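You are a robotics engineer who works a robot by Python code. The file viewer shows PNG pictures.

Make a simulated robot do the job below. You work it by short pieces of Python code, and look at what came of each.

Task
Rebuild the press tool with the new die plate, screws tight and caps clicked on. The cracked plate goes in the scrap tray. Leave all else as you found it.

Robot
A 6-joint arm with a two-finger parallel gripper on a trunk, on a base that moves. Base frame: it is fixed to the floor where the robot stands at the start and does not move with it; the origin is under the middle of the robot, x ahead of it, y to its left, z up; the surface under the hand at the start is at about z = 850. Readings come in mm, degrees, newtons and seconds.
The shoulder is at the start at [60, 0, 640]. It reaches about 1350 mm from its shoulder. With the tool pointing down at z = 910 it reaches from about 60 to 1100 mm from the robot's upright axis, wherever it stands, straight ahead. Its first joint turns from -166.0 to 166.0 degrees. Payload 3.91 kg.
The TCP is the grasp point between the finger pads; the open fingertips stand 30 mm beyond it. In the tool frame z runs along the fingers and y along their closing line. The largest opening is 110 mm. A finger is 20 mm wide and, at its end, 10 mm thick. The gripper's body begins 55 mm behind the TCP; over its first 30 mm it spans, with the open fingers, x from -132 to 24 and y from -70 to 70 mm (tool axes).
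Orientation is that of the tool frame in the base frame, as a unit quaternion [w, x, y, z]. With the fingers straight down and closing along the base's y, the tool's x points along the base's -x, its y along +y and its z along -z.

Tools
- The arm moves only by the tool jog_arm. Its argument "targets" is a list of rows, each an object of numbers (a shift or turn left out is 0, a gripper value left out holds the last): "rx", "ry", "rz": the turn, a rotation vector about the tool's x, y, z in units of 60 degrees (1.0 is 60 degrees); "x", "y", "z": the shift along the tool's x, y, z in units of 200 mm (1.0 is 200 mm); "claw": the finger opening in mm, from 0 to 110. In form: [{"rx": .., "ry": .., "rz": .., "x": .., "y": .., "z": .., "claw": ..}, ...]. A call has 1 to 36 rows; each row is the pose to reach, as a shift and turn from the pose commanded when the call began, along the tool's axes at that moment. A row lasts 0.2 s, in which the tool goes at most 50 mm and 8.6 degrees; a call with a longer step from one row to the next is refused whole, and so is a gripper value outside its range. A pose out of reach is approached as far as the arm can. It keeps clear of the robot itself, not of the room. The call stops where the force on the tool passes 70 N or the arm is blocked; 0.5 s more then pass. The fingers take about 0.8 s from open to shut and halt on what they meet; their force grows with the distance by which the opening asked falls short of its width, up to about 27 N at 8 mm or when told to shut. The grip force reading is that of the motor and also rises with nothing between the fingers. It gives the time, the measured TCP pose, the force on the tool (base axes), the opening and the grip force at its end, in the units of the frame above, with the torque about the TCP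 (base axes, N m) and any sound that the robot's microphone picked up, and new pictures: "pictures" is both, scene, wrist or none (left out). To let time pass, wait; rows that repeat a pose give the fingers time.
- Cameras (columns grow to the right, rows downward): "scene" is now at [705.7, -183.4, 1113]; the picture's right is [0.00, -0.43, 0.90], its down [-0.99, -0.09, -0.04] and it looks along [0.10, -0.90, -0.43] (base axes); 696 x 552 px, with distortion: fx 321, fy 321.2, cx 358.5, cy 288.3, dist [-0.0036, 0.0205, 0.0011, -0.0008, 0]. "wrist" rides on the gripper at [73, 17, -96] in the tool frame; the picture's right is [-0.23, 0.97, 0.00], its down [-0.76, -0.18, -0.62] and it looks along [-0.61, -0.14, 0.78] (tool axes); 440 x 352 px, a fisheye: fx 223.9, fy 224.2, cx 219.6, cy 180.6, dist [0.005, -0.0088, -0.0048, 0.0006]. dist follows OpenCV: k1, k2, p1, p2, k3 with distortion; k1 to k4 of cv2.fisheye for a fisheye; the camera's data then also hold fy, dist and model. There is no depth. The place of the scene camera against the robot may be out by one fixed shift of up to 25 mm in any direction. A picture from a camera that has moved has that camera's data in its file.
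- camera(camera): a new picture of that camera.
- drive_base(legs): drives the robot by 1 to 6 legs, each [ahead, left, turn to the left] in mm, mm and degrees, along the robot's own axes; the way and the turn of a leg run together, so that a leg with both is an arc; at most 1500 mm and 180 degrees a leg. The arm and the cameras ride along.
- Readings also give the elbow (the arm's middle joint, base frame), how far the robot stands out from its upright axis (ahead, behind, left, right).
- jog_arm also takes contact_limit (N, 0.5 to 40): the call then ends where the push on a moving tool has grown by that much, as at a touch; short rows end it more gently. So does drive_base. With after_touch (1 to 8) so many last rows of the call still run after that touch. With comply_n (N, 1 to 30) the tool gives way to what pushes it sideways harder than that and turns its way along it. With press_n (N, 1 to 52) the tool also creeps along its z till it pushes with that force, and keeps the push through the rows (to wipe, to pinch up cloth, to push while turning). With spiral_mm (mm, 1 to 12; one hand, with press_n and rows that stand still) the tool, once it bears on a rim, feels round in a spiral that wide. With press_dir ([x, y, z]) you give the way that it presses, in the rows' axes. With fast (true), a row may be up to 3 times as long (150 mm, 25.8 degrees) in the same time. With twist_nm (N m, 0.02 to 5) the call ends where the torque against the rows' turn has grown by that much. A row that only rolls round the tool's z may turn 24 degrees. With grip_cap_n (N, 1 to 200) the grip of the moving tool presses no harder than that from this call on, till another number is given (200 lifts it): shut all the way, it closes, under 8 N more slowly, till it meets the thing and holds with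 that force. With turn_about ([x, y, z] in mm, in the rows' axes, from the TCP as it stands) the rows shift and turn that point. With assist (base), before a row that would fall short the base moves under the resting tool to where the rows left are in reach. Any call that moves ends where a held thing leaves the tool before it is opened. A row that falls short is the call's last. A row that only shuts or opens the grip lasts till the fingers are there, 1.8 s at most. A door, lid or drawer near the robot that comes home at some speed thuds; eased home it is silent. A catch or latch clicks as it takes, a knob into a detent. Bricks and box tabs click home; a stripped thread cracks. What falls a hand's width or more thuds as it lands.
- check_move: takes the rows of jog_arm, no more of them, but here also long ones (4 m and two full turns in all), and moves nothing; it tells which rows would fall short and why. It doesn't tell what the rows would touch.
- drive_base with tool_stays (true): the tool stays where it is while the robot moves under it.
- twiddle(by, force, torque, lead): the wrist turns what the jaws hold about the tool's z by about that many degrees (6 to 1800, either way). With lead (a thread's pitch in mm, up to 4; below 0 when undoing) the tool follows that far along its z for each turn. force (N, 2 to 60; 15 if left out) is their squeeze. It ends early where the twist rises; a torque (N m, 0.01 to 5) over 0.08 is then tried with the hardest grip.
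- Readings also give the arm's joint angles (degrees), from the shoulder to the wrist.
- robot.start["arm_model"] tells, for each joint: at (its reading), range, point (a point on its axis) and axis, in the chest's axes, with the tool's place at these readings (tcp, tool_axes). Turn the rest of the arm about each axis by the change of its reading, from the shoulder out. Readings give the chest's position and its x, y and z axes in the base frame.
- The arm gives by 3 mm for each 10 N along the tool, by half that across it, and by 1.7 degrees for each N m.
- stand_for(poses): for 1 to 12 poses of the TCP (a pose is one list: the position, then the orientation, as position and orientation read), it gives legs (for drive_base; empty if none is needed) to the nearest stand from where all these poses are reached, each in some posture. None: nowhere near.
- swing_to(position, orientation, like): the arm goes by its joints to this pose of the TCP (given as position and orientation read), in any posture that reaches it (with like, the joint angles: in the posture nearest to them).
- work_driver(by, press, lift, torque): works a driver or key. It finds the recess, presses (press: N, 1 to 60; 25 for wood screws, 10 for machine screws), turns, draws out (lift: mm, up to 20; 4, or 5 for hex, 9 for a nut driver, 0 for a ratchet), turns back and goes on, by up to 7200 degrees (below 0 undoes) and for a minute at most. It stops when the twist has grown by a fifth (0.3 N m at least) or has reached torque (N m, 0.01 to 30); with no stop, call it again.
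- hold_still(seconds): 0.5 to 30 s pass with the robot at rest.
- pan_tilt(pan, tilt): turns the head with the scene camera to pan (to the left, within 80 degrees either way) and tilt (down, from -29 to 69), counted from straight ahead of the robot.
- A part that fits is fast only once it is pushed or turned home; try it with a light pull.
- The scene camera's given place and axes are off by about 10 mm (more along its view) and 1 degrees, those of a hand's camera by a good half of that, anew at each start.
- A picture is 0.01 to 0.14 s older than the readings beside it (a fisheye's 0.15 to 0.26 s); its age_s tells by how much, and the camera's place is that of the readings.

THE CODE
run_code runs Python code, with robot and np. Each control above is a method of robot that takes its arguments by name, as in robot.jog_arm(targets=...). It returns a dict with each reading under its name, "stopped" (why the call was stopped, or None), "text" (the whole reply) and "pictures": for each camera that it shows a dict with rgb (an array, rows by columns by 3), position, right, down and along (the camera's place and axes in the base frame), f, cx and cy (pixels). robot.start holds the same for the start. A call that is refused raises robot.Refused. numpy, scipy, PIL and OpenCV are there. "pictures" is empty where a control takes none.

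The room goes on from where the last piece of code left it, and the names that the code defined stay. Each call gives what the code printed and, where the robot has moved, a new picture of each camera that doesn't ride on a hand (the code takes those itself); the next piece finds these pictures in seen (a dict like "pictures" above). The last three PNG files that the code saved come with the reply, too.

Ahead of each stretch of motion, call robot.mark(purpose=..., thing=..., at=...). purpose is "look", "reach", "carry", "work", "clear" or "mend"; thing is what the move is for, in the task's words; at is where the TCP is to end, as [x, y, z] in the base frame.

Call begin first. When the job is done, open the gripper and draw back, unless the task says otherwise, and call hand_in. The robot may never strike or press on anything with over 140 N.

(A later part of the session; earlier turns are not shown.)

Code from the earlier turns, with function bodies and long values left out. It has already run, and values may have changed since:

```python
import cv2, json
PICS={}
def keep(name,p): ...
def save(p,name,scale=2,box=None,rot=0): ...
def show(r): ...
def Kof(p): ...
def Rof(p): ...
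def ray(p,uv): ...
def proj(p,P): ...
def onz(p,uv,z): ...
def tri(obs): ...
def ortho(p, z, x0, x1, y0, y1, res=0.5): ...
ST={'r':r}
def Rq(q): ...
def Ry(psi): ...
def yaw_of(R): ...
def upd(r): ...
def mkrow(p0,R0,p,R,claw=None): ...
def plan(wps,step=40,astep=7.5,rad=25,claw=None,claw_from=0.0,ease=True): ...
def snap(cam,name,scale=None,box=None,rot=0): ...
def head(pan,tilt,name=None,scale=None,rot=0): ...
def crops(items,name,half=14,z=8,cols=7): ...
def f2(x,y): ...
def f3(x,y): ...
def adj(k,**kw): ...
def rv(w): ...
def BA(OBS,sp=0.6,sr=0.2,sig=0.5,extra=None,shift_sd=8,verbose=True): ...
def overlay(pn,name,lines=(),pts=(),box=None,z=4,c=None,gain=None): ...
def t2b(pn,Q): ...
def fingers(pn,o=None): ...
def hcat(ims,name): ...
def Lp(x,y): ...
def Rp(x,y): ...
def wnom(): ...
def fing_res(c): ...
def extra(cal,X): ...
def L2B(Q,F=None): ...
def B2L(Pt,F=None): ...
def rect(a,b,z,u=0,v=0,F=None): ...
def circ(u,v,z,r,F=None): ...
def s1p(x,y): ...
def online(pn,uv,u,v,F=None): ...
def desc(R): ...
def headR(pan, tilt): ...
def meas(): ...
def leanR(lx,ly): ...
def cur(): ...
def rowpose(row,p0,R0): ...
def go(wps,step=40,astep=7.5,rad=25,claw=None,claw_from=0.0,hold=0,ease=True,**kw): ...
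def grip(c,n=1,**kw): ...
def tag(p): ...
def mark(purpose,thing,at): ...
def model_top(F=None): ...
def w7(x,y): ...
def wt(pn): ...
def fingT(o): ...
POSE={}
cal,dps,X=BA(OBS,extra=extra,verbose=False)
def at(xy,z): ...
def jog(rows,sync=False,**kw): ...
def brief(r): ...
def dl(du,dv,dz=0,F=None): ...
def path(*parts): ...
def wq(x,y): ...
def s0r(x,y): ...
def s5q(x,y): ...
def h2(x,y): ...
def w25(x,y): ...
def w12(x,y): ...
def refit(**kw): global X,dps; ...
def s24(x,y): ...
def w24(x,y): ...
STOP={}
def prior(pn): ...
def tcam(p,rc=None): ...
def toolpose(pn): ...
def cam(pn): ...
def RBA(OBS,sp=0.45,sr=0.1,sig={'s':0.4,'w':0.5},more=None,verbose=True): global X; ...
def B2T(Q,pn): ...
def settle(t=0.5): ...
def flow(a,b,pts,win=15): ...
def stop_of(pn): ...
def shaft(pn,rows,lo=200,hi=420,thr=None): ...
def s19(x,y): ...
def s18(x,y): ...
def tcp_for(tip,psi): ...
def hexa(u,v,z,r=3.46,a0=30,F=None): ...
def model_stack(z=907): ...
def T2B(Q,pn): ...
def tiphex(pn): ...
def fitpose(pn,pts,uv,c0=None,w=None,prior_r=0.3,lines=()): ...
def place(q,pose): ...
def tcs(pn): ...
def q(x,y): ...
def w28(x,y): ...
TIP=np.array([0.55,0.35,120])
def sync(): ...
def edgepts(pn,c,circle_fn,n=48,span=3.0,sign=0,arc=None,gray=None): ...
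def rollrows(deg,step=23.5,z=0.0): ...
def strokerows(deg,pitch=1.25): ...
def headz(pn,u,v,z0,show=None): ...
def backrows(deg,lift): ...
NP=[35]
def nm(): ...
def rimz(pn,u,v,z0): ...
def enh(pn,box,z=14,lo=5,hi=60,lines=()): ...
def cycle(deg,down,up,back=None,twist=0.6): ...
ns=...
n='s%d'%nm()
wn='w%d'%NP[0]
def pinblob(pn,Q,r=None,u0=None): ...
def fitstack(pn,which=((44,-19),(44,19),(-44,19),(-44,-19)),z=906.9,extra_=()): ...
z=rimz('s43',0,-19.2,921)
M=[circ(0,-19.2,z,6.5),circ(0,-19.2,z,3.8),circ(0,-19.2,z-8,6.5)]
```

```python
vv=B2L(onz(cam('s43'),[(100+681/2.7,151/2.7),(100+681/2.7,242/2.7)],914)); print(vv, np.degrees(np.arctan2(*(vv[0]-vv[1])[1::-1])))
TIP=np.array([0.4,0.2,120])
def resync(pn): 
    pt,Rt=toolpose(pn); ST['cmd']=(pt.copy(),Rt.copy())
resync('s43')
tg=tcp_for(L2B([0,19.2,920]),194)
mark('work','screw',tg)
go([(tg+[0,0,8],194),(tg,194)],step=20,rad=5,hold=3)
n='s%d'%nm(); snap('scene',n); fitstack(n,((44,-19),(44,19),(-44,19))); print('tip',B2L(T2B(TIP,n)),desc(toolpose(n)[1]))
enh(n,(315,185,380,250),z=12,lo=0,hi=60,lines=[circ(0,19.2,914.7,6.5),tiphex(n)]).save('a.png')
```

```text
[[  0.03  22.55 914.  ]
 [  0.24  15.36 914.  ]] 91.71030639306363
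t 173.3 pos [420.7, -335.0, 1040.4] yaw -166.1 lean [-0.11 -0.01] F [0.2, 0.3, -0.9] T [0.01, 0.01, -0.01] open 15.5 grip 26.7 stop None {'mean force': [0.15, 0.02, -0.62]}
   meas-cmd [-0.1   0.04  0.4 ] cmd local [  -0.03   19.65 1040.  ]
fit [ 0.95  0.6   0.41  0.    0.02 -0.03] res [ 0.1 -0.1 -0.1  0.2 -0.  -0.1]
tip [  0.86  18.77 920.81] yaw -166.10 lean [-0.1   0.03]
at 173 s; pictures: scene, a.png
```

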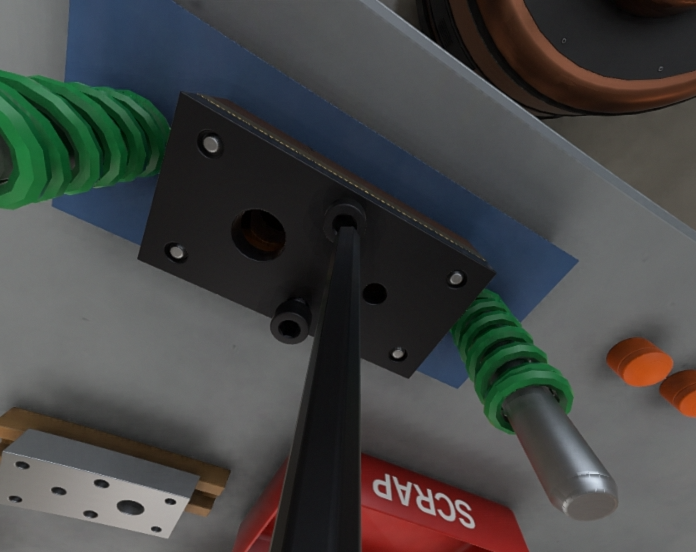

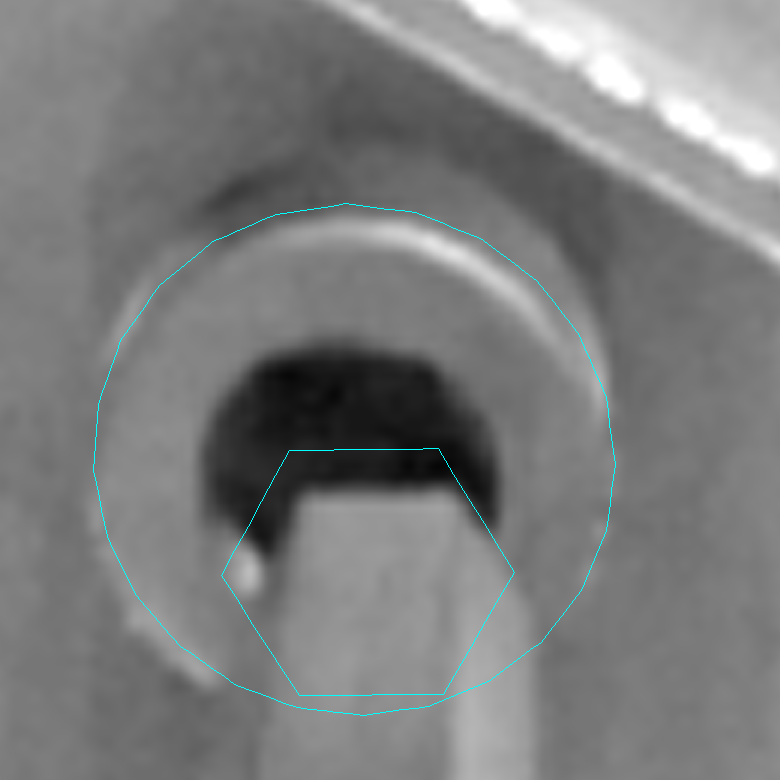

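```python
def tip_from(pn,uv,z=120):
    c=tcs(pn); d=ray(c,uv)[0]; return c['position']+d*(z-c['position'][2])/d[2]+[3,0,0]
TIP=tip_from(n,(315+376/12,185+489/12)); print(TIP)
snap('wrist','w%d'%NP[0]); print(flow('w28','w%d'%NP[0],[(221.5,113.5),(196,128),(248,238)])-[(221.5,113.5),(196,128),(248,238)])
d=L2B([0,19.2,919.5])-T2B(TIP,n); print(d)
go([(cur()[0]+d,None)],ease=False)
r=upd(robot.work_driver(by=-90,press=10,lift=5)); print(r['text']); sync()
n='s%d'%nm(); snap('scene',n)
```

```text
[  1.34  -0.06 120.  ]
[[ -0.19   0.02]
 [  0.45  -4.61]
 [ -2.18 -15.86]]
[-1.5  -1.18 -1.3 ]
t 174.0 pos [418.9, -335.6, 1038.2] yaw -166.0 lean [-0.11 -0.01] F [0.2, -0.1, -0.5] T [0.03, -0.01, -0.03] open 15.5 grip 26.4 stop None {}
   meas-cmd [-0.4   0.63 -0.5 ] cmd local [  -1.58   20.76 1038.7 ]
time_s: 242.4
position: [421.4, -335.6, 1028.5]
orientation: [0.006, -0.107, 0.994, -0.001]
ft_force: [1.4, 0.1, 1.1]
wrist_torque: [0.01, -0.09, 0.01]
opening: 15.5
grasp_force: 27.2
joint angles: [43.2, -10.3, 0.0, 104.7, 0.6, 85.0, -55.6]
elbow: [15.8, 41.2, 1231.4]
robot x, y, heading: [1.0, 1.9, 0.1]
stands out: [536.0, 305.0, 305.0, 397.0]
chest position: [62.6, 0.1, 639.3]
chest axes: [[1.0, 0.0, -0.0019], [0.0, 1.0, 0.0009], [0.0019, -0.0009, 1.0]]
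head pan, tilt: [-0.1, 28.0]
turned: -88.0
at 242 s; pictures: scene
```

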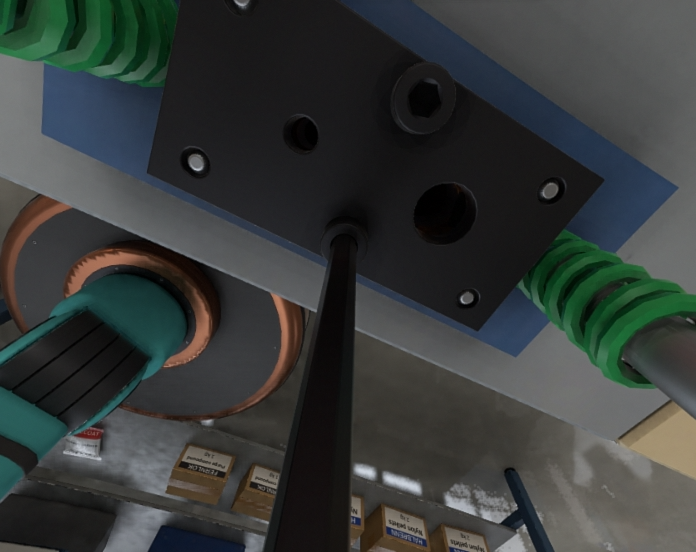

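```python
wn='w%d'%NP[0]; snap('wrist',wn); fitstack(n,((44,19),(-44,-19),(-44,19))); print('tip',B2L(T2B(TIP,n)),desc(toolpose(n)[1]),'rim',rimz(n,0,19.2,915))
a=enh(n,(310,200,375,265),z=12,lo=0,hi=60,lines=[circ(0,19.2,914.7,6.5),tiphex(n)]); a.save('a.png')
hcat([overlay(n_,None,box=(170,80,280,260),z=4.5,gain=0.8) for n_ in ['w28','w44',wn]],'b.png')
```

```text
fit [-0.75  0.44  1.37  0.04  0.    0.  ] res [-0.1 -0.  -0.1  0.1  0.2 -0.1]
tip [ -0.37  19.52 909.86] yaw 12.33 lean [0.7  0.05] rim 917.7499999999948
at 242 s; pictures: a.png, b.png
```

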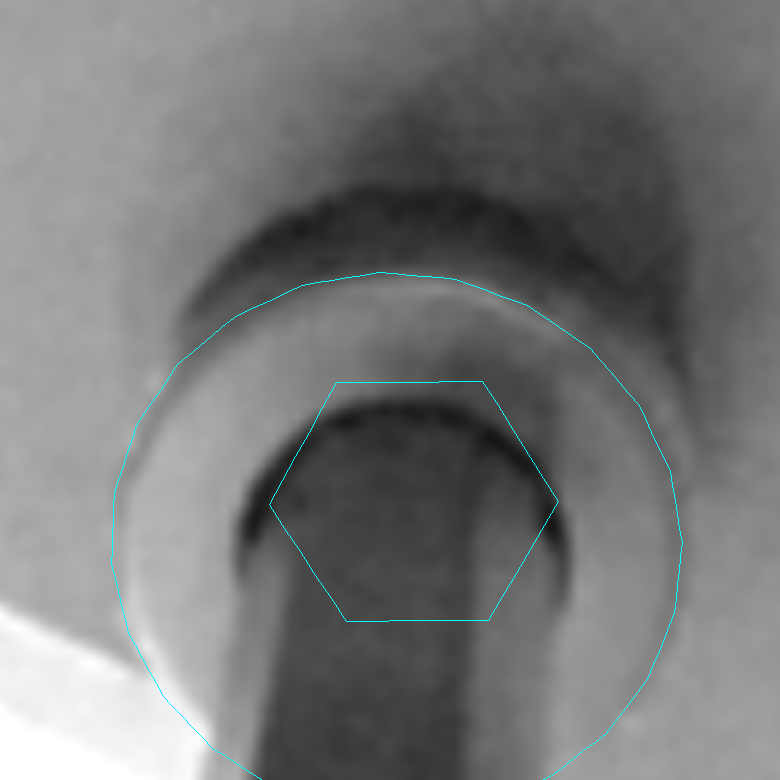

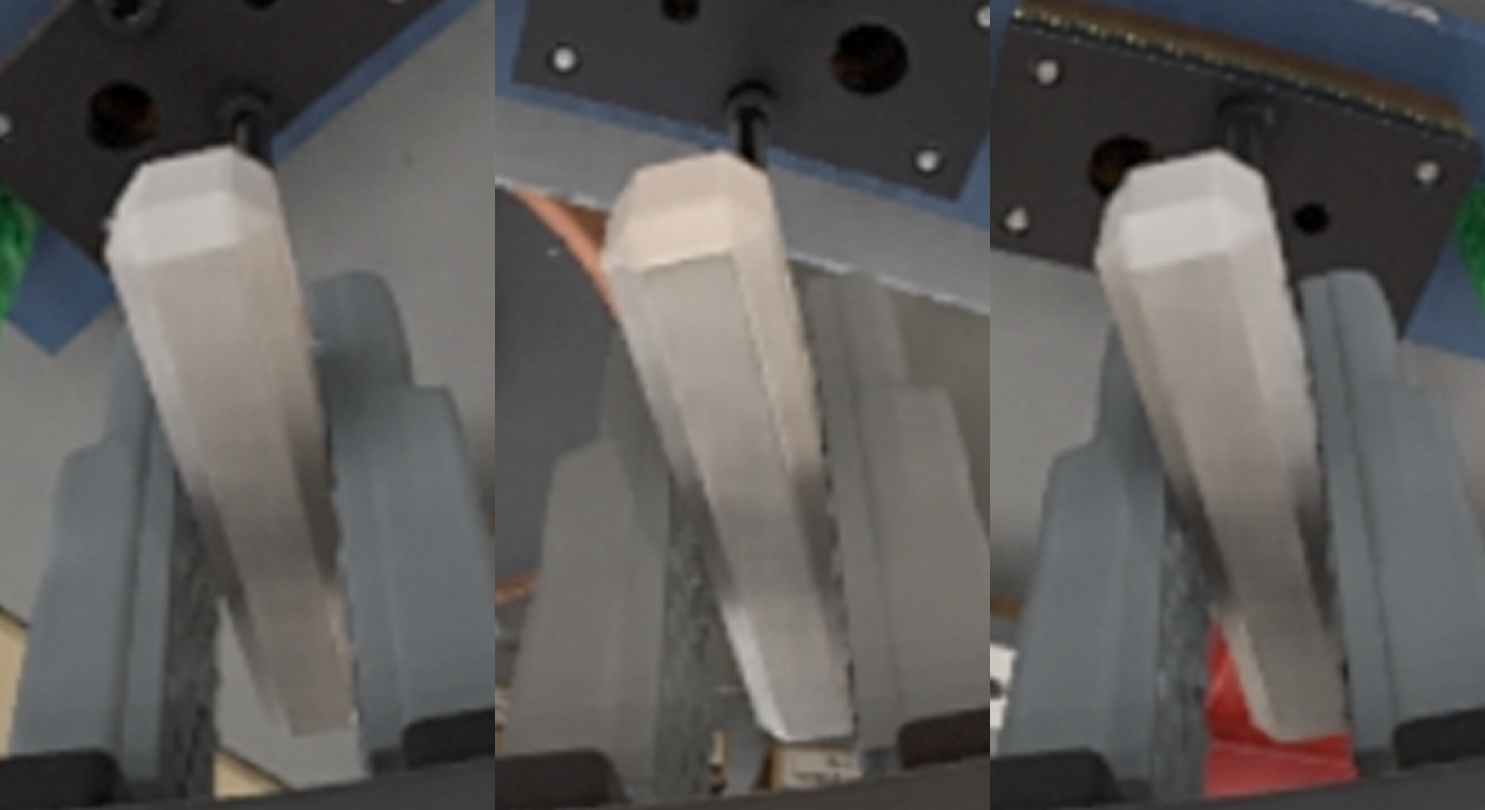

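```python
resync(n)
r=jog([dict(z=0.5/200)]+rollrows(-104,z=0.5),twist_nm=1.5); print(r['joint angles'])
def lift_back(scr,ztip,back):
    p,R=cur(); psi=yaw_of(R); tg=np.r_[scr[:2],ztip]-Ry(psi-back)@TIP
    rows=path(([(at(p,p[2]+(tg[2]-p[2])*0.7),None)],dict(ease=False)),([(tg,psi)],dict(ease=False)))
    rows.append(dict(rows[-1])); jog(rows)
    rows=rollrows(back); jog(rows+[rows[-1]])
    n='s%d'%nm(); snap('scene',n); return n
SL=L2B([0,19.2,0]); SR=L2B([0,-19.2,0])
if not r['stopped']:
    n=lift_back(SL,918.5,311); fitstack(n,((44,-19),(44,19),(-44,19),(-44,-19))); print('tip',B2L(T2B(TIP,n)),desc(toolpose(n)[1]),'rim',rimz(n,0,19.2,915))
    enh(n,(315,190,380,255),z=12,lo=0,hi=60,lines=[circ(0,19.2,915.4,6.5),tiphex(n)]).save('a.png')
```

```text
t 244.3 pos [421.1, -334.8, 1029.5] yaw 116.5 lean [0.28 0.23] F [-2.0, -0.1, 0.7] T [0.08, 0.21, 0.0] open 15.5 grip 27.2 stop None {}
   meas-cmd [0.44 0.36 0.13] cmd local [  -0.18   19.75 1029.37]
[43.1, -10.2, 0.0, 104.6, 0.4, 85.5, -159.7]
t 245.1 pos [419.6, -332.4, 1038.4] yaw 116.6 lean [ 0.07 -0.32] F [-0.1, 0.3, -0.7] T [0.02, 0.01, 0.02] open 15.5 grip 26.9 stop None {}
   meas-cmd [-0.32  2.45 -0.1 ] cmd local [  -0.09   20.54 1038.5 ]
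t 249.0 pos [420.0, -334.3, 1037.8] yaw 165.7 lean [-0.23  0.03] F [0.0, 0.0, -1.4] T [-0.01, 0.01, 0.01] open 15.5 grip 27.2 stop None {}
   meas-cmd [ 0.08  0.55 -0.7 ] cmd local [  -0.09   20.54 1038.5 ]
fit [ 0.86  0.71  0.61 -0.02 -0.06  0.  ] res [ 0.1  0.  -0.1 -0.1  0.2 -0.  -0.2  0.1]
tip [  1.22  18.88 918.4 ] yaw 165.73 lean [-0.14 -0.09] rim 917.0499999999954
at 249 s; pictures: scene, a.png
```

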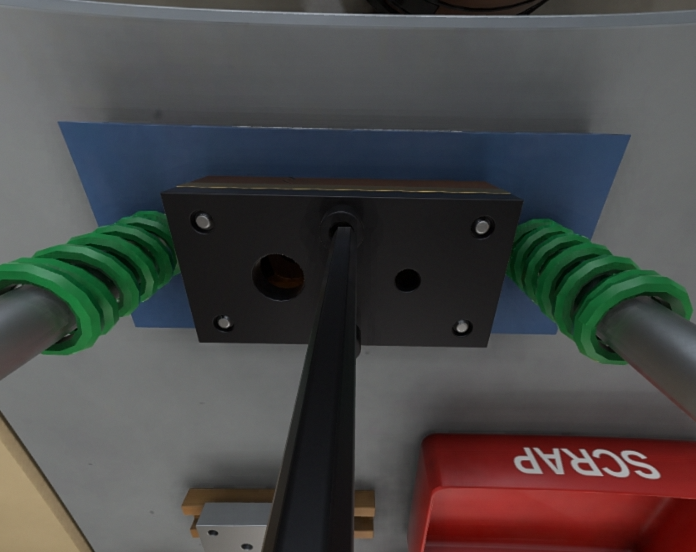

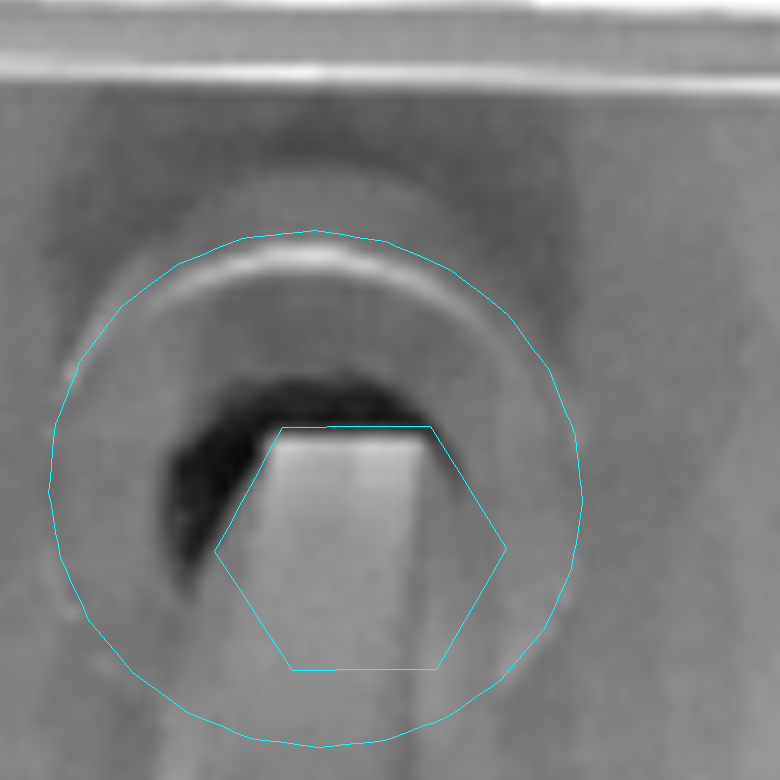

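```python
TIP=np.array([1.5,0.05,119.5])
def stroke(scr,n,ztop,deg,gain=0.8,twist=0.8,depth=5.0):
    """from a picture with the tip just over the socket: go in, turn"""
    d=np.r_[scr[:2],ztop-depth]-T2B(TIP,n); d[:2]*=gain; dt=cur()[1].T@d
    rise=-deg/360*1.25
    rows=[dict(x=dt[0]/200,y=dt[1]/200,z=dt[2]*f/200) for f in(0.2,0.6,1.0,1.0)]
    rows+=[dict(rw,x=dt[0]/200,y=dt[1]/200) for rw in rollrows(deg,z=dt[2]-0.3*rise)]
    r=jog(rows,twist_nm=twist); n0='s%d'%nm(); snap('scene',n0); return r,n0
def back(up,deg):
    rows=backrows(deg,up); jog(rows+[rows[-1]]); n='s%d'%nm(); snap('scene',n); return n
zt=915.4; ns=[]
for i in range(3):
    r,n0=stroke(SL,n,zt,-311); ns.append(n0)
    if r['stopped']: break
    zt+=1.05; n=back(8.5,311); fitstack(n); print('>>> tip',B2L(T2B(TIP,n)),'rim',rimz(n,0,19.2,zt+1.5),'expected',zt); ns.append(n)
hcat([enh(n_,(320,195,375,255),z=4.8,lo=0,hi=55) for n_ in ns],'a.png')
```

```text
t 253.3 pos [420.5, -335.4, 1031.3] yaw 116.8 lean [ 0.37 -0.5 ] F [1.5, -2.1, 3.5] T [-0.19, -0.19, 0.03] open 15.5 grip 27.1 stop None {}
   meas-cmd [1.2  0.21 0.98] cmd local [  -0.98   20.93 1030.32]
t 257.7 pos [419.7, -334.9, 1036.8] yaw 165.5 lean [-0.36 -0.07] F [0.3, 0.8, 0.2] T [0.05, 0.0, 0.02] open 15.5 grip 27.0 stop None {}
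   meas-cmd [ 0.4   0.71 -2.02] cmd local [  -0.98   20.93 1038.82]
fit [ 0.6   0.01  1.59 -0.06  0.    0.1 ] res [-0.  -0.1  0.  -0.1  0.   0.  -0.1  0.1]
>>> tip [ -0.38  19.16 918.89] rim 917.9999999999972 expected 916.4499999999999
t 262.1 pos [419.8, -335.9, 1035.9] yaw 116.4 lean [ 0.8  -0.23] F [2.7, -0.4, 13.3] T [-0.02, -0.28, 0.0] open 15.5 grip 27.0 stop None {}
   meas-cmd [ 0.45 -0.59  4.2 ] cmd local [  -0.68   20.96 1031.7 ]
t 266.3 pos [420.5, -335.7, 1040.2] yaw 165.9 lean [ 0.09 -0.24] F [0.5, -0.4, -1.0] T [-0.02, -0.01, -0.02] open 15.5 grip 27.3 stop None {}
   meas-cmd [ 1.15 -0.39 -0.  ] cmd local [  -0.68   20.96 1040.2 ]
fit [-0.68  0.96 -0.26 -0.06 -0.05  0.01] res [-0.1  0.  -0.  -0.1  0.1 -0.2  0.1  0.3]
>>> tip [ -0.49  18.77 920.44] rim 919.0499999999971 expected 917.4999999999999
t 270.7 pos [419.6, -334.5, 1035.6] yaw 116.4 lean [ 0.55 -0.2 ] F [3.0, -1.0, 10.6] T [-0.08, -0.31, -0.02] open 15.5 grip 26.5 stop None {}
   meas-cmd [0.47 0.34 3.02] cmd local [  -0.29   21.31 1032.58]
t 275.2 pos [418.5, -334.6, 1039.6] yaw 165.7 lean [ 0. -0.] F [-0.1, 0.5, 0.0] T [-0.01, 0.03, 0.0] open 15.5 grip 27.5 stop None {}
   meas-cmd [-0.63  0.24 -1.48] cmd local [  -0.29   21.31 1041.08]
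fit [ 0.3   0.46  0.8  -0.06  0.01 -0.  ] res [ 0.  -0.2 -0.   0.1 -0.  -0.2  0.   0.2]
>>> tip [  0.14  20.19 920.9 ] rim 920.149999999997 expected 918.5499999999998
at 275 s; pictures: scene, a.png
```

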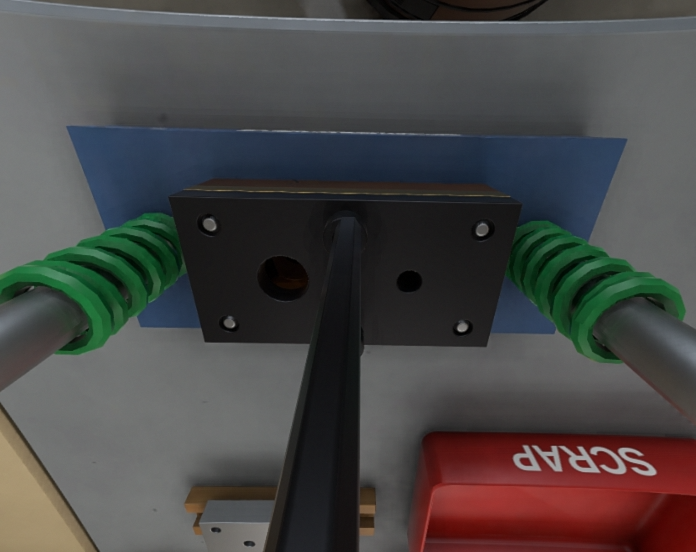

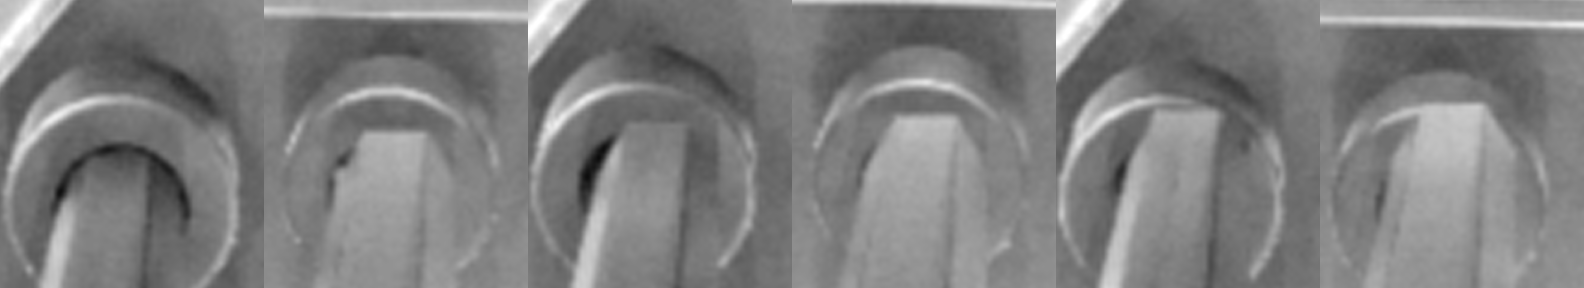

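```python
print(n); wn='w%d'%NP[0]; snap('wrist',wn)
a=enh(n,(315,190,380,255),z=12,lo=0,hi=60); b=overlay(wn,None,box=(170,80,280,260),z=4.33,gain=0.8);c_=overlay('w44',None,box=(170,80,280,260),z=4.33,gain=0.8); hcat([a,b,c_],'a.png')
try: print(robot.check_move(targets=rollrows(-311),turn_about=[-1.5,0,0])['text'])
except Exception as e: print(repr(e))
```

```text
s52
every row is in reach
at 275 s; pictures: scene, a.png
```

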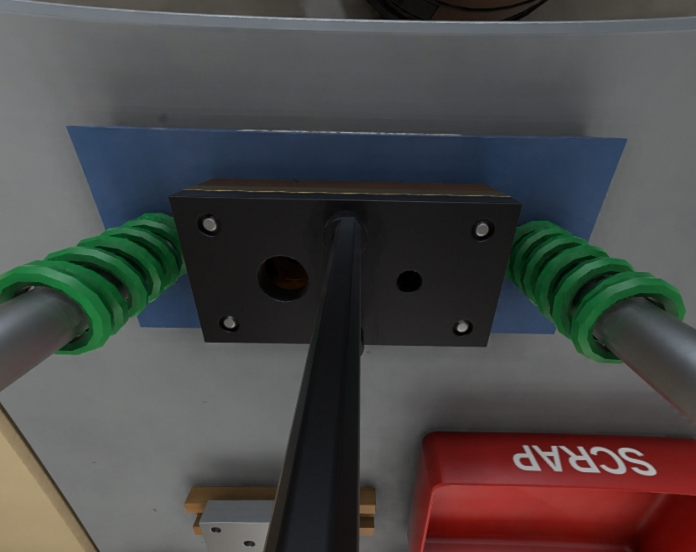

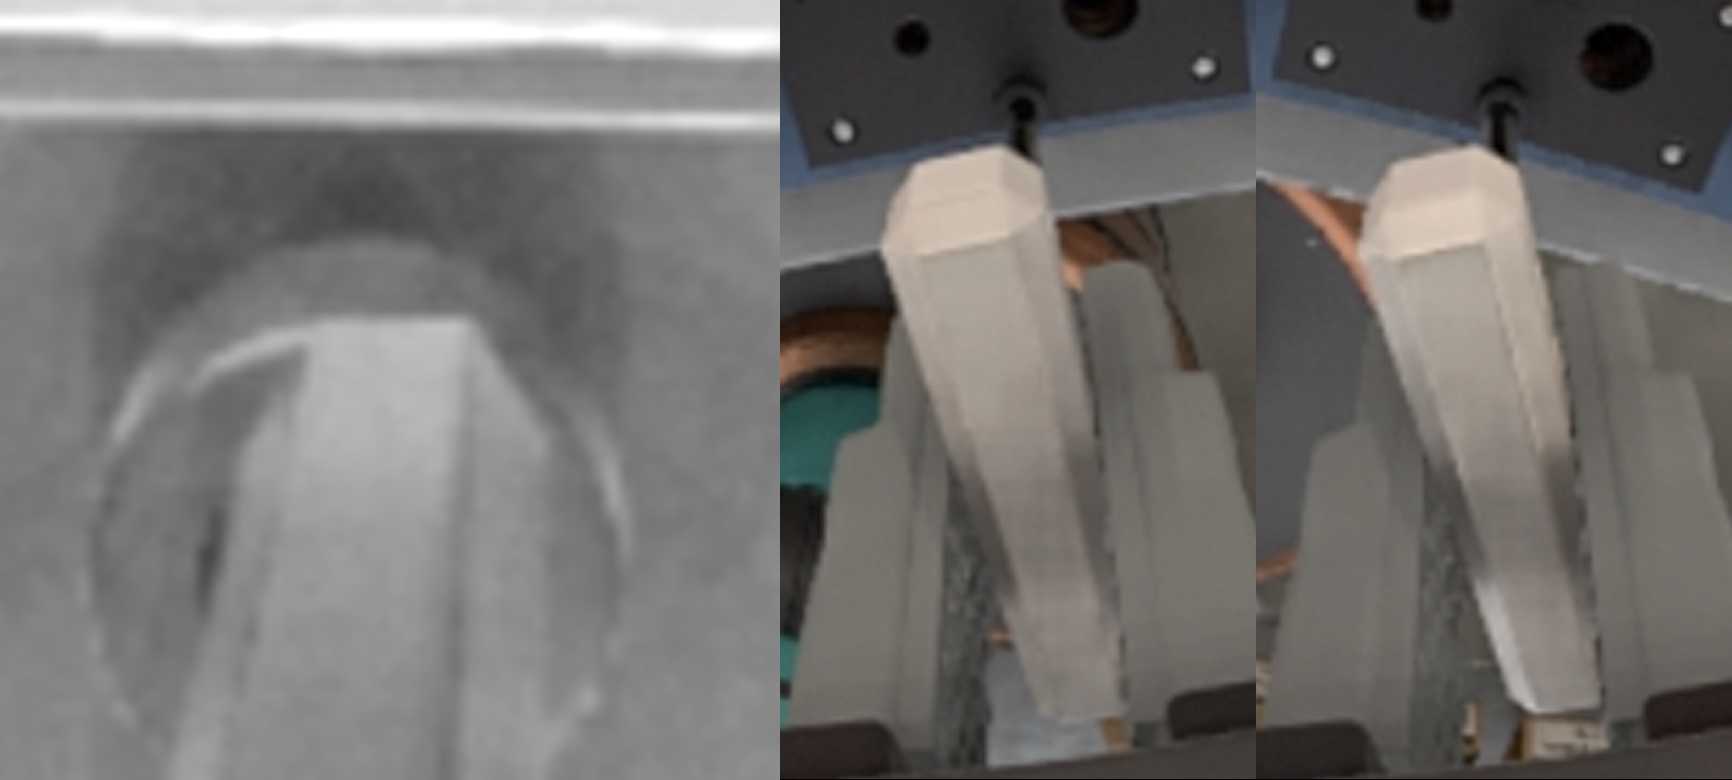

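```python
TIP=tip_from(n,(315+393/12,190+317/12),119.3); print(TIP,B2L(T2B(TIP,n)))
def findtip(pn,u0=345,v0=222):
    """front edge of the key's tip: a level step about 12 px wide, the shaft's flat below it"""
    g=cv2.GaussianBlur(cv2.cvtColor(PICS[pn]['rgb'],cv2.COLOR_RGB2GRAY).astype(np.float32),(0,0),0.6); best=None
    for u in np.arange(u0-9,u0+9.1,0.5):
        for v in np.arange(v0-12,v0+12.1,0.25):
            a=cv2.getRectSubPix(g,(11,1),(float(u),float(v-1)))[0]; b=cv2.getRectSubPix(g,(11,1),(float(u),float(v+1)))[0]
            sc=np.sort(b-a)[1]*0.7+0.3*(b-a).mean()
            if best is None or sc>best[0]: best=(sc,u,v)
    return best
print([ (n_,findtip(n_)) for n_ in ['s44','s46','s48','s50','s52']])
def stroke(scr,n,ztop,deg,gain=0.9,twist=0.8,depth=4.6):
    d=np.r_[scr[:2],ztop-depth]-T2B(TIP,n); d[:2]*=gain; dt=cur()[1].T@d
    rise=-deg/360*1.25
    rows=[dict(x=dt[0]/200,y=dt[1]/200,z=dt[2]*f/200) for f in(0.0,0.3,0.7,1.0,1.0)]
    jog(rows)
    r=jogt(rollrows(deg,z=-0.3*rise),twist_nm=twist); n0='s%d'%nm(); snap('scene',n0); return r,n0
def jogt(rows,**kw):
    p0,R0=cur(); ta=np.r_[TIP[:2],0]; r=jog(rows,turn_about=[float(x) for x in ta],**kw)
    if not r['stopped'] or "row's line" in r['stopped']:
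        p1,R1=cur(); ST['cmd']=(p1+R0@ta-R1@ta,R1)
    return r
def back(up,deg):
    rows=backrows(deg,up); jogt(rows+[rows[-1]]); n='s%d'%nm(); snap('scene',n); return n
def look(n,v,zt):
    global TIP
    fitstack(n); sc,u,v_=findtip(n); TIP=tip_from(n,(u,v_),TIP[2]); print('>>> TIP',TIP,'score %.1f'%sc,'tip',B2L(T2B(TIP,n)),'rim',round(rimz(n,0,v,zt+1.2),2),'expected',round(zt,2))
r,n0=stroke(SL,n,zt,-311)
if not r['stopped']:
    zt+=1.05; n=back(8.5,311); look(n,19.2,zt)
hcat([enh(n_,(320,195,375,255),z=10,lo=0,hi=55,lines=[tiphex(n_)] if n_==n else []) for n_ in [n0,n]],'a.png')
```

```text
[ -1.42  -1.01 119.3 ] [  1.1   23.15 921.09]
[('s44', (np.float32(21.695074), np.float64(347.0), np.float64(226.0))), ('s46', (np.float32(29.793743), np.float64(343.5), np.float64(226.0))), ('s48', (np.float32(15.25083), np.float64(346.0), np.float64(213.0))), ('s50', (np.float32(15.998132), np.float64(348.0), np.float64(219.0))), ('s52', (np.float32(13.9664), np.float64(348.5), np.float64(216.0)))]
t 276.2 pos [422.3, -336.6, 1035.5] yaw 165.6 lean [0.36 0.07] F [0.9, -0.5, 4.4] T [0.06, -0.04, 0.01] open 15.5 grip 27.2 stop None {}
   meas-cmd [0.03 0.17 1.56] cmd local [  -1.28   17.76 1033.94]
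t 279.8 pos [422.1, -335.4, 1035.3] yaw 116.2 lean [-0.02 -0.26] F [-0.3, -0.5, 1.0] T [0.0, 0.11, -0.01] open 15.5 grip 27.5 stop None {}
   meas-cmd [-0.17  1.37  1.04] cmd local [  -1.28   17.76 1034.26]
t 284.0 pos [424.1, -335.4, 1042.2] yaw 165.7 lean [-0.24 -0.09] F [0.4, -0.1, -1.5] T [0.02, 0.01, 0.01] open 15.5 grip 26.8 stop None {}
   meas-cmd [ 3.22  1.76 -0.56] cmd local [  -2.04   18.99 1042.76]
fit [-0.29 -0.36  0.33 -0.06  0.04  0.04] res [-0.  -0.2  0.1  0.1 -0.  -0.  -0.   0.1]
>>> TIP [ -1.27  -0.52 119.3 ] score 20.0 tip [  0.11  18.2  923.23] rim 921.3 expected 919.6
at 284 s; pictures: scene, a.png
```

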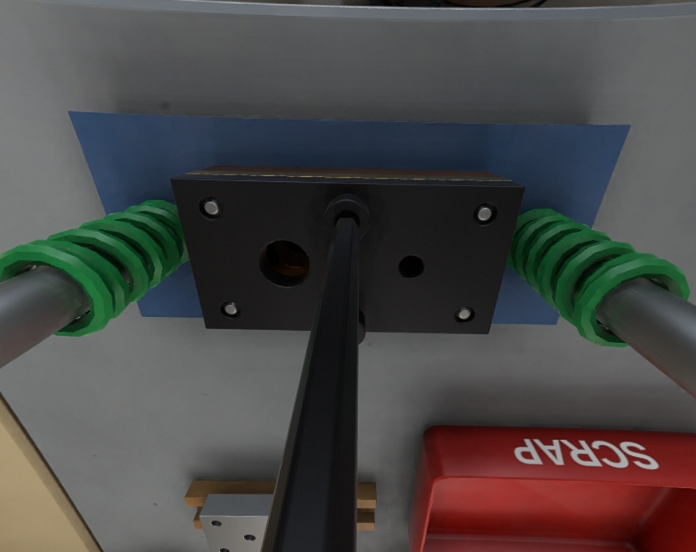

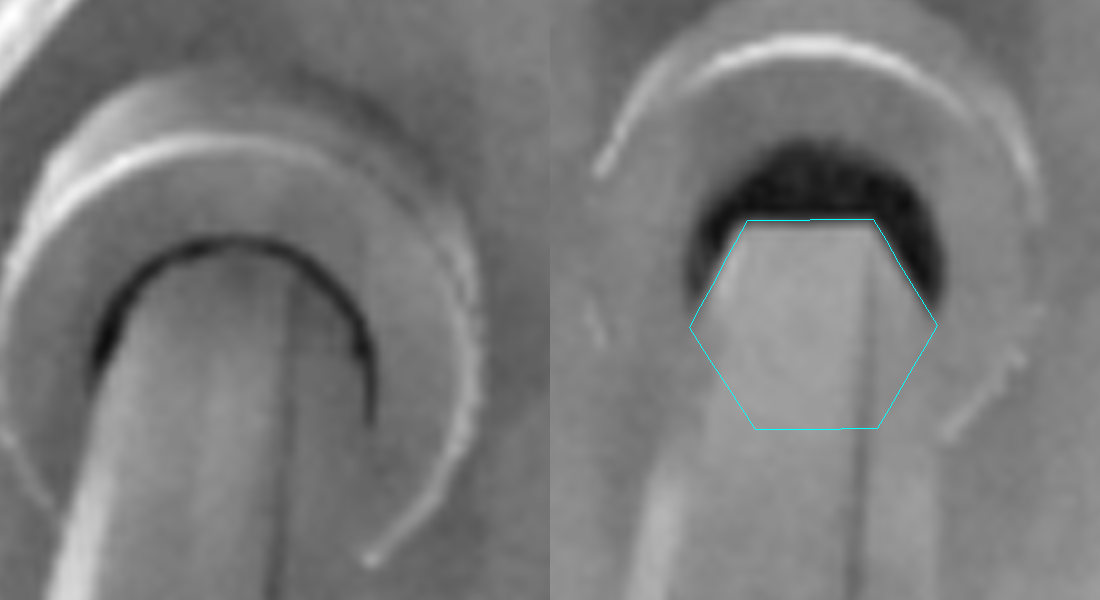

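```python
ns=[]
r,n0=stroke(SL,n,zt,-311); ns.append(n0)
zt+=1.05; n=back(8.5,311); look(n,19.2,zt); ns.append(n)
r,n0=stroke(SL,n,zt,-311); ns.append(n0)
go([(cur()[0]+[0,0,11],None)],step=6,hold=2); n='s%d'%nm(); snap('scene',n); ns.append(n)
fitstack(n,((44,19),(-44,19),(44,-19))); print(rimz(n,0,19.2,922))
hcat([enh(n_,(315,180,380,255),z=6,lo=0,hi=55) for n_ in ns],'a.png')
```

```text
t 285.1 pos [421.4, -336.8, 1036.9] yaw 165.3 lean [-0.01 -0.11] F [1.8, 0.4, 5.8] T [0.02, -0.1, -0.01] open 15.5 grip 27.0 stop None {}
   meas-cmd [ 0.03 -0.19  2.37] cmd local [  -1.38   18.66 1034.53]
t 288.7 pos [420.6, -337.1, 1034.7] yaw 116.1 lean [ 0. -0.] F [1.4, 0.9, -0.8] T [0.05, -0.19, 0.0] open 15.5 grip 26.9 stop None {}
   meas-cmd [-0.77 -0.49 -0.16] cmd local [  -1.38   18.66 1034.86]
t 292.9 pos [422.4, -335.2, 1042.2] yaw 165.9 lean [-0.37 -0.19] F [0.4, -0.4, -0.5] T [0.02, 0.0, 0.02] open 15.5 grip 26.8 stop None {}
   meas-cmd [ 2.02  1.96 -1.16] cmd local [  -2.17   19.47 1043.36]
fit [-0.04 -0.65  1.61 -0.05 -0.05  0.03] res [ 0.1 -0.  -0.1 -0.   0.1 -0.1 -0.1  0.2]
>>> TIP [ -0.98  -0.92 119.3 ] score 24.4 tip [ -0.17  19.18 924.51] rim 921.75 expected 920.65
t 294.2 pos [422.4, -336.7, 1034.7] yaw 165.4 lean [-0.06 -0.45] F [0.7, -0.5, 5.6] T [-0.1, -0.06, 0.02] open 15.5 grip 26.6 stop None {}
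   meas-cmd [ 1.   -0.23 -0.19] cmd local [  -1.23   18.68 1034.89]
t 297.8 pos [421.2, -337.2, 1032.7] yaw 116.2 lean [-0.06 -0.1 ] F [0.0, -0.4, -0.3] T [-0.01, -0.01, 0.01] open 15.5 grip 26.9 stop None {}
   meas-cmd [-0.2  -0.73 -2.52] cmd local [  -1.23   18.68 1035.22]
t 299.2 pos [420.6, -337.0, 1046.0] yaw 116.2 lean [-0.12 -0.19] F [-0.2, 0.0, -0.4] T [-0.02, 0.0, -0.02] open 15.5 grip 27.3 stop None {'mean force': [-0.23, -0.2, -0.35]}
   meas-cmd [ 0.31 -0.38 -0.22] cmd local [  -1.68   19.7  1046.22]
fit [ 0.43  1.18  0.19 -0.02  0.04  0.01] res [ 0.1 -0.   0.   0.1 -0.1 -0. ]
922.6499999999967
at 299 s; pictures: scene, a.png
```

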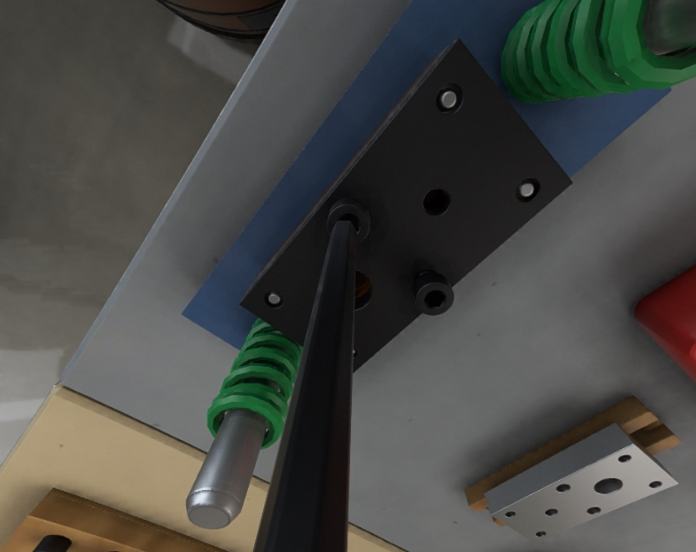

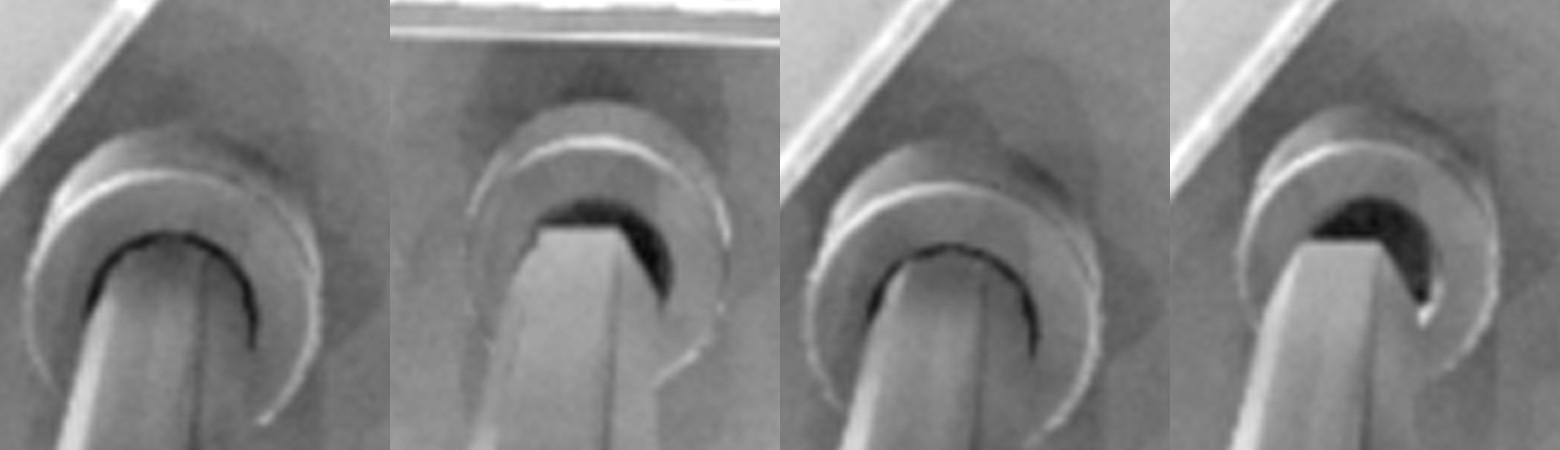

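```python
resync(n); sc,u,v_=findtip(n); TIP=tip_from(n,(u,v_),119.3); print(TIP,sc)
KB=np.array([X['kb%d'%i] for i in(1,2,3,4)]); hole=KB.mean(0); print(hole,POSE['key'][0])
tg=tcp_for(hole+[0,0,6],94.5)
mark('carry','hex key',tg-[0,0,40])
go([(at(cur()[0],1070),None),(at(tg,1062),94.5),(tg,94.5)],rad=35,hold=3)
n='s%d'%nm(); snap('scene',n)
def corner(pn,uv,win=5):
    g=cv2.cvtColor(PICS[pn]['rgb'],cv2.COLOR_RGB2GRAY); return cv2.cornerSubPix(g,np.array(uv,np.float32).reshape(-1,1,2),(win,win),(-1,-1),(3,40,0.01)).reshape(-1,2)
uv=corner(n,corner(n,proj(cam(n),KB),9),4); fitpose(n,KB,uv,prior_r=0.15)
sc,u,v_=findtip(n); print(tip_from(n,(u,v_),119.3),sc,T2B(TIP,n)-hole)
overlay(n,'a.png',[np.r_[KB,KB[:1]],tiphex(n),hole+4*np.c_[np.cos(np.linspace(0,6.3,25)),np.sin(np.linspace(0,6.3,25)),np.zeros(25)]],box=(180,70,510,350),z=4)
```

```text
[ -0.84  -0.48 119.3 ] 24.017881
[ 768.13 -611.79  888.21] [ 768.44 -610.52  972.  ]
t 302.6 pos [769.8, -610.9, 1012.6] yaw 95.1 lean [0.08 0.08] F [0.2, -0.1, -0.5] T [0.04, 0.0, 0.0] open 15.5 grip 27.0 stop None {'mean force': [0.35, -0.06, -1.26]}
   meas-cmd [ 2.08  1.77 -0.91] cmd local [-171.27 -390.36 1013.51]
fit [ 0.15  0.5   0.52 -0.1   0.01 -0.1 ] res [-0.1  0.1  0.2 -0.  -0.6 -0.   0.4 -0.1]
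[  0.02   0.95 119.3 ] 3.0208998 [2.23 2.19 5.61]
at 303 s; pictures: scene, a.png
```

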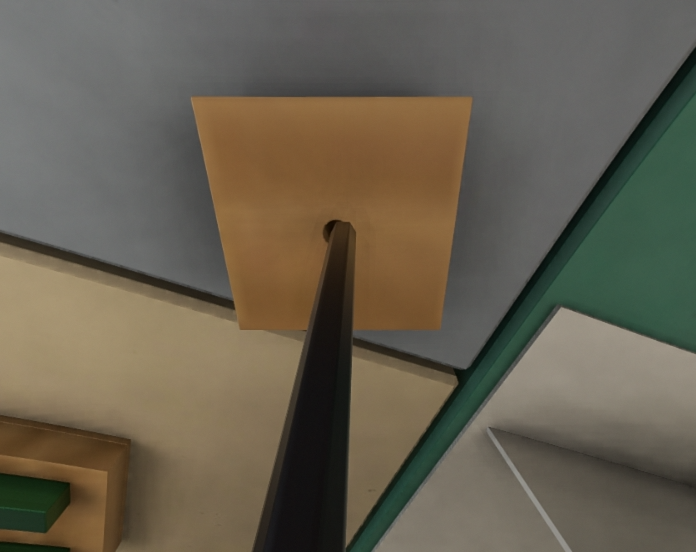

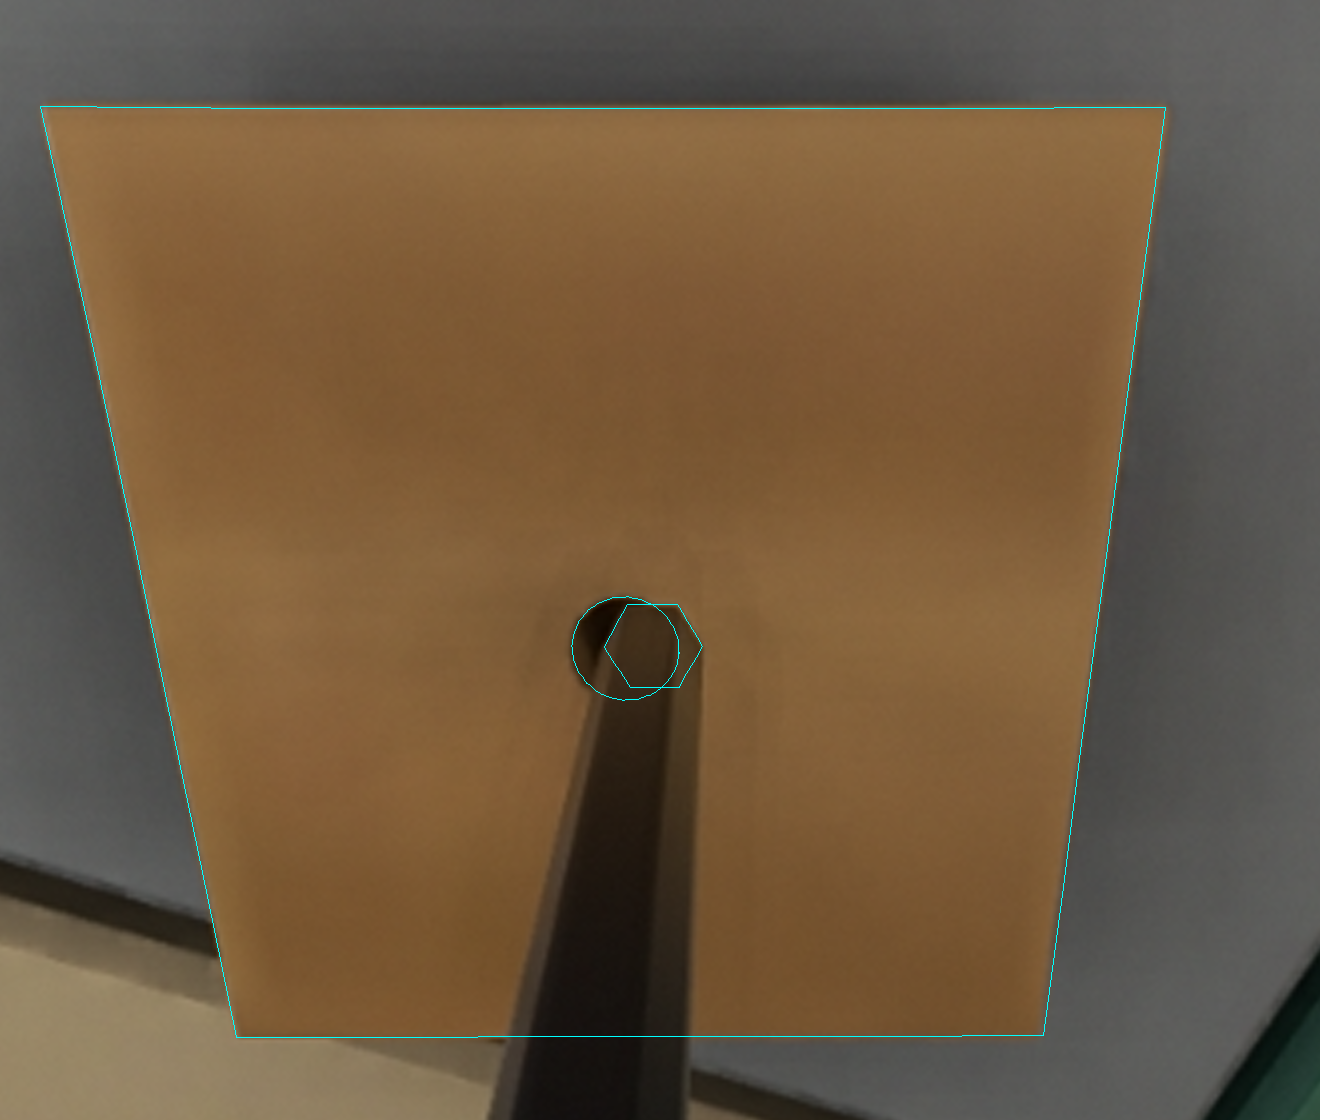

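```python
def keyerr():
    n='s%d'%nm(); snap('scene',n); uv=corner(n,corner(n,proj(cam(n),KB),9),4); fitpose(n,KB,uv,prior_r=0.15); e=T2B(TIP,n)-hole; print('err',e); return e,n
e=T2B(TIP,n)-hole
go([(cur()[0]-e+[0,0,2.5],None)],step=2.5,ease=False,hold=2)
e,n=keyerr()
if np.hypot(*e[:2])>0.6:
    go([(cur()[0]-e+[0,0,1.5],None)],ease=False,hold=2); e,n=keyerr()
r=go([(cur()[0]-np.r_[e[:2]*0.5,2],None),(at(cur()[0]-e*0.5,968),None)],step=5,rad=0,ease=False,contact_limit=5)
e,n=keyerr()
```

```text
t 303.5 pos [767.7, -614.4, 1010.1] yaw 95.1 lean [0.08 0.08] F [-0.6, 0.2, -0.5] T [0.02, 0.01, 0.02] open 15.5 grip 27.0 stop None {'mean force': [0.22, -0.07, -0.48]}
   meas-cmd [ 2.21  0.46 -0.3 ] cmd local [-173.99 -388.82 1010.4 ]
fit [ 0.03  1.3   0.22 -0.12 -0.17 -0.04] res [-0.3 -0.3  0.2  0.1 -0.2 -0.4  0.2  0.6]
err [ 0.39 -0.52  2.81]
t 304.3 pos [765.2, -612.6, 1007.8] yaw 95.1 lean [0.08 0.08] F [-0.7, 0.4, -0.1] T [-0.02, 0.02, -0.01] open 15.5 grip 27.2 stop None {'mean force': [0.02, 0.04, -0.62]}
   meas-cmd [ 0.11  1.74 -1.29] cmd local [-173.6  -388.29 1009.09]
fit [ 1.66  0.17  0.9  -0.25 -0.15 -0.02] res [-0.6 -0.1  0.4 -0.1 -0.4 -0.3  0.8  0.6]
err [-0.47 -0.18  1.19]
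t 306.9 pos [765.3, -612.6, 972.6] yaw 95.1 lean [0.08 0.08] F [-0.2, 0.3, 0.4] T [0.04, 0.01, -0.04] open 15.5 grip 27.1 stop stopped in row 9: the force on the tool changed by as much as was asked; the commanded pose now lies on the row's line, as far along as the tool got {}
   meas-cmd [-0.03  1.65  0.  ] cmd local [-173.45 -388.5   972.6 ]
fit [ 2.99 -1.01 -0.58  0.7   1.48  0.37] res [-0.2  0.6 -0.7 -1.5  3.7  2.6 -1.9 -0.8]
err [ -2.51   0.73 -35.44]
at 307 s; pictures: scene
```

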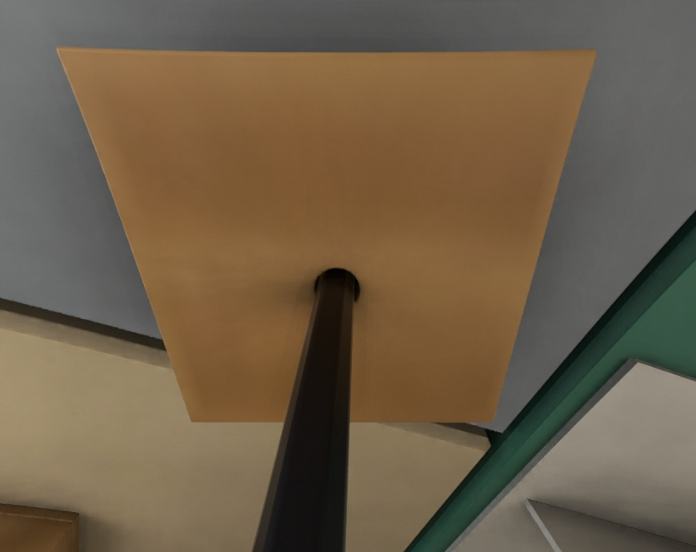

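```python
for xy in [(493,251),(556,291),(602,316),(643,342)]: print(online('s1',s1p(*xy),55,-27.6))
POSE['key2']=(cur()[0].copy(),cur()[1].copy())
mark('clear','hex key',at(cur()[0],1030))
grip(44); snap('wrist','w%d'%nm()); KEYW='w%d'%NP[0]
pm,Rm=meas(); ST['cmd']=(pm-[-0.5,0,0],Rm)
mark('reach','stripper plate',L2B([0,0,928.5]))
go([(at(cur()[0],1035),None),(L2B([0,0,1020]),74)],rad=30,claw=72,claw_from=0.3)
head(-75,10)
go([(L2B([0,0,955]),74)],step=25,hold=3)
n='w%d'%nm(); snap('wrist',n)
fitstack(n); print(B2L(toolpose(n)[0]),desc(toolpose(n)[1]))
overlay(n,'a.png',model_stack()+[rect(105,45,873.2),circ(-80,0,964,6),circ(80,0,964,6)],box=(100,0,360,270),z=4.2,gain=0.6)
```

```text
[ 54.99 -27.63 875.24]
[ 55.   -27.61 889.39]
[ 54.8  -28.06 898.61]
[ 54.81 -28.04 906.73]
t 307.4 pos [765.3, -612.8, 972.7] yaw 95.1 lean [-0.01  0.16] F [-1.2, 0.1, -0.2] T [-0.01, -0.02, -0.03] open 44.5 grip 0.3 stop None {'mean force': [-0.33, 0.24, 0.32]}
   meas-cmd [-0.03  1.45  0.1 ] cmd local [-173.45 -388.5   972.6 ]
t 310.6 pos [440.5, -339.0, 1018.2] yaw 73.7 lean [-0.02 -0.16] F [-0.5, 0.9, -0.1] T [0.01, -0.05, 0.0] open 72.2 grip 0.1 stop None {}
   meas-cmd [ 0.81  1.43 -1.8 ] cmd local [   0.    0. 1020.]
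head [-75.1, 10.0] None None [565.0, 305.0, 305.0, 431.0]
t 313.9 pos [441.6, -338.7, 954.4] yaw 73.7 lean [-0.18 -0.14] F [-1.0, -0.1, -0.4] T [-0.03, -0.01, 0.01] open 72.2 grip 0.1 stop None {'mean force': [0.67, -0.4, -0.35]}
   meas-cmd [ 1.91  1.73 -0.6 ] cmd local [  0.   0. 955.]
fit [ 0.09 -0.17  0.09  0.04 -0.03  0.03] res [ 0.   0.3 -0.  -0.1 -0.2 -0.   0.2 -0.1]
[  2.05  -1.49 954.49] yaw 73.77 lean [-0.15 -0.09]
at 314 s; pictures: scene, a.png
```

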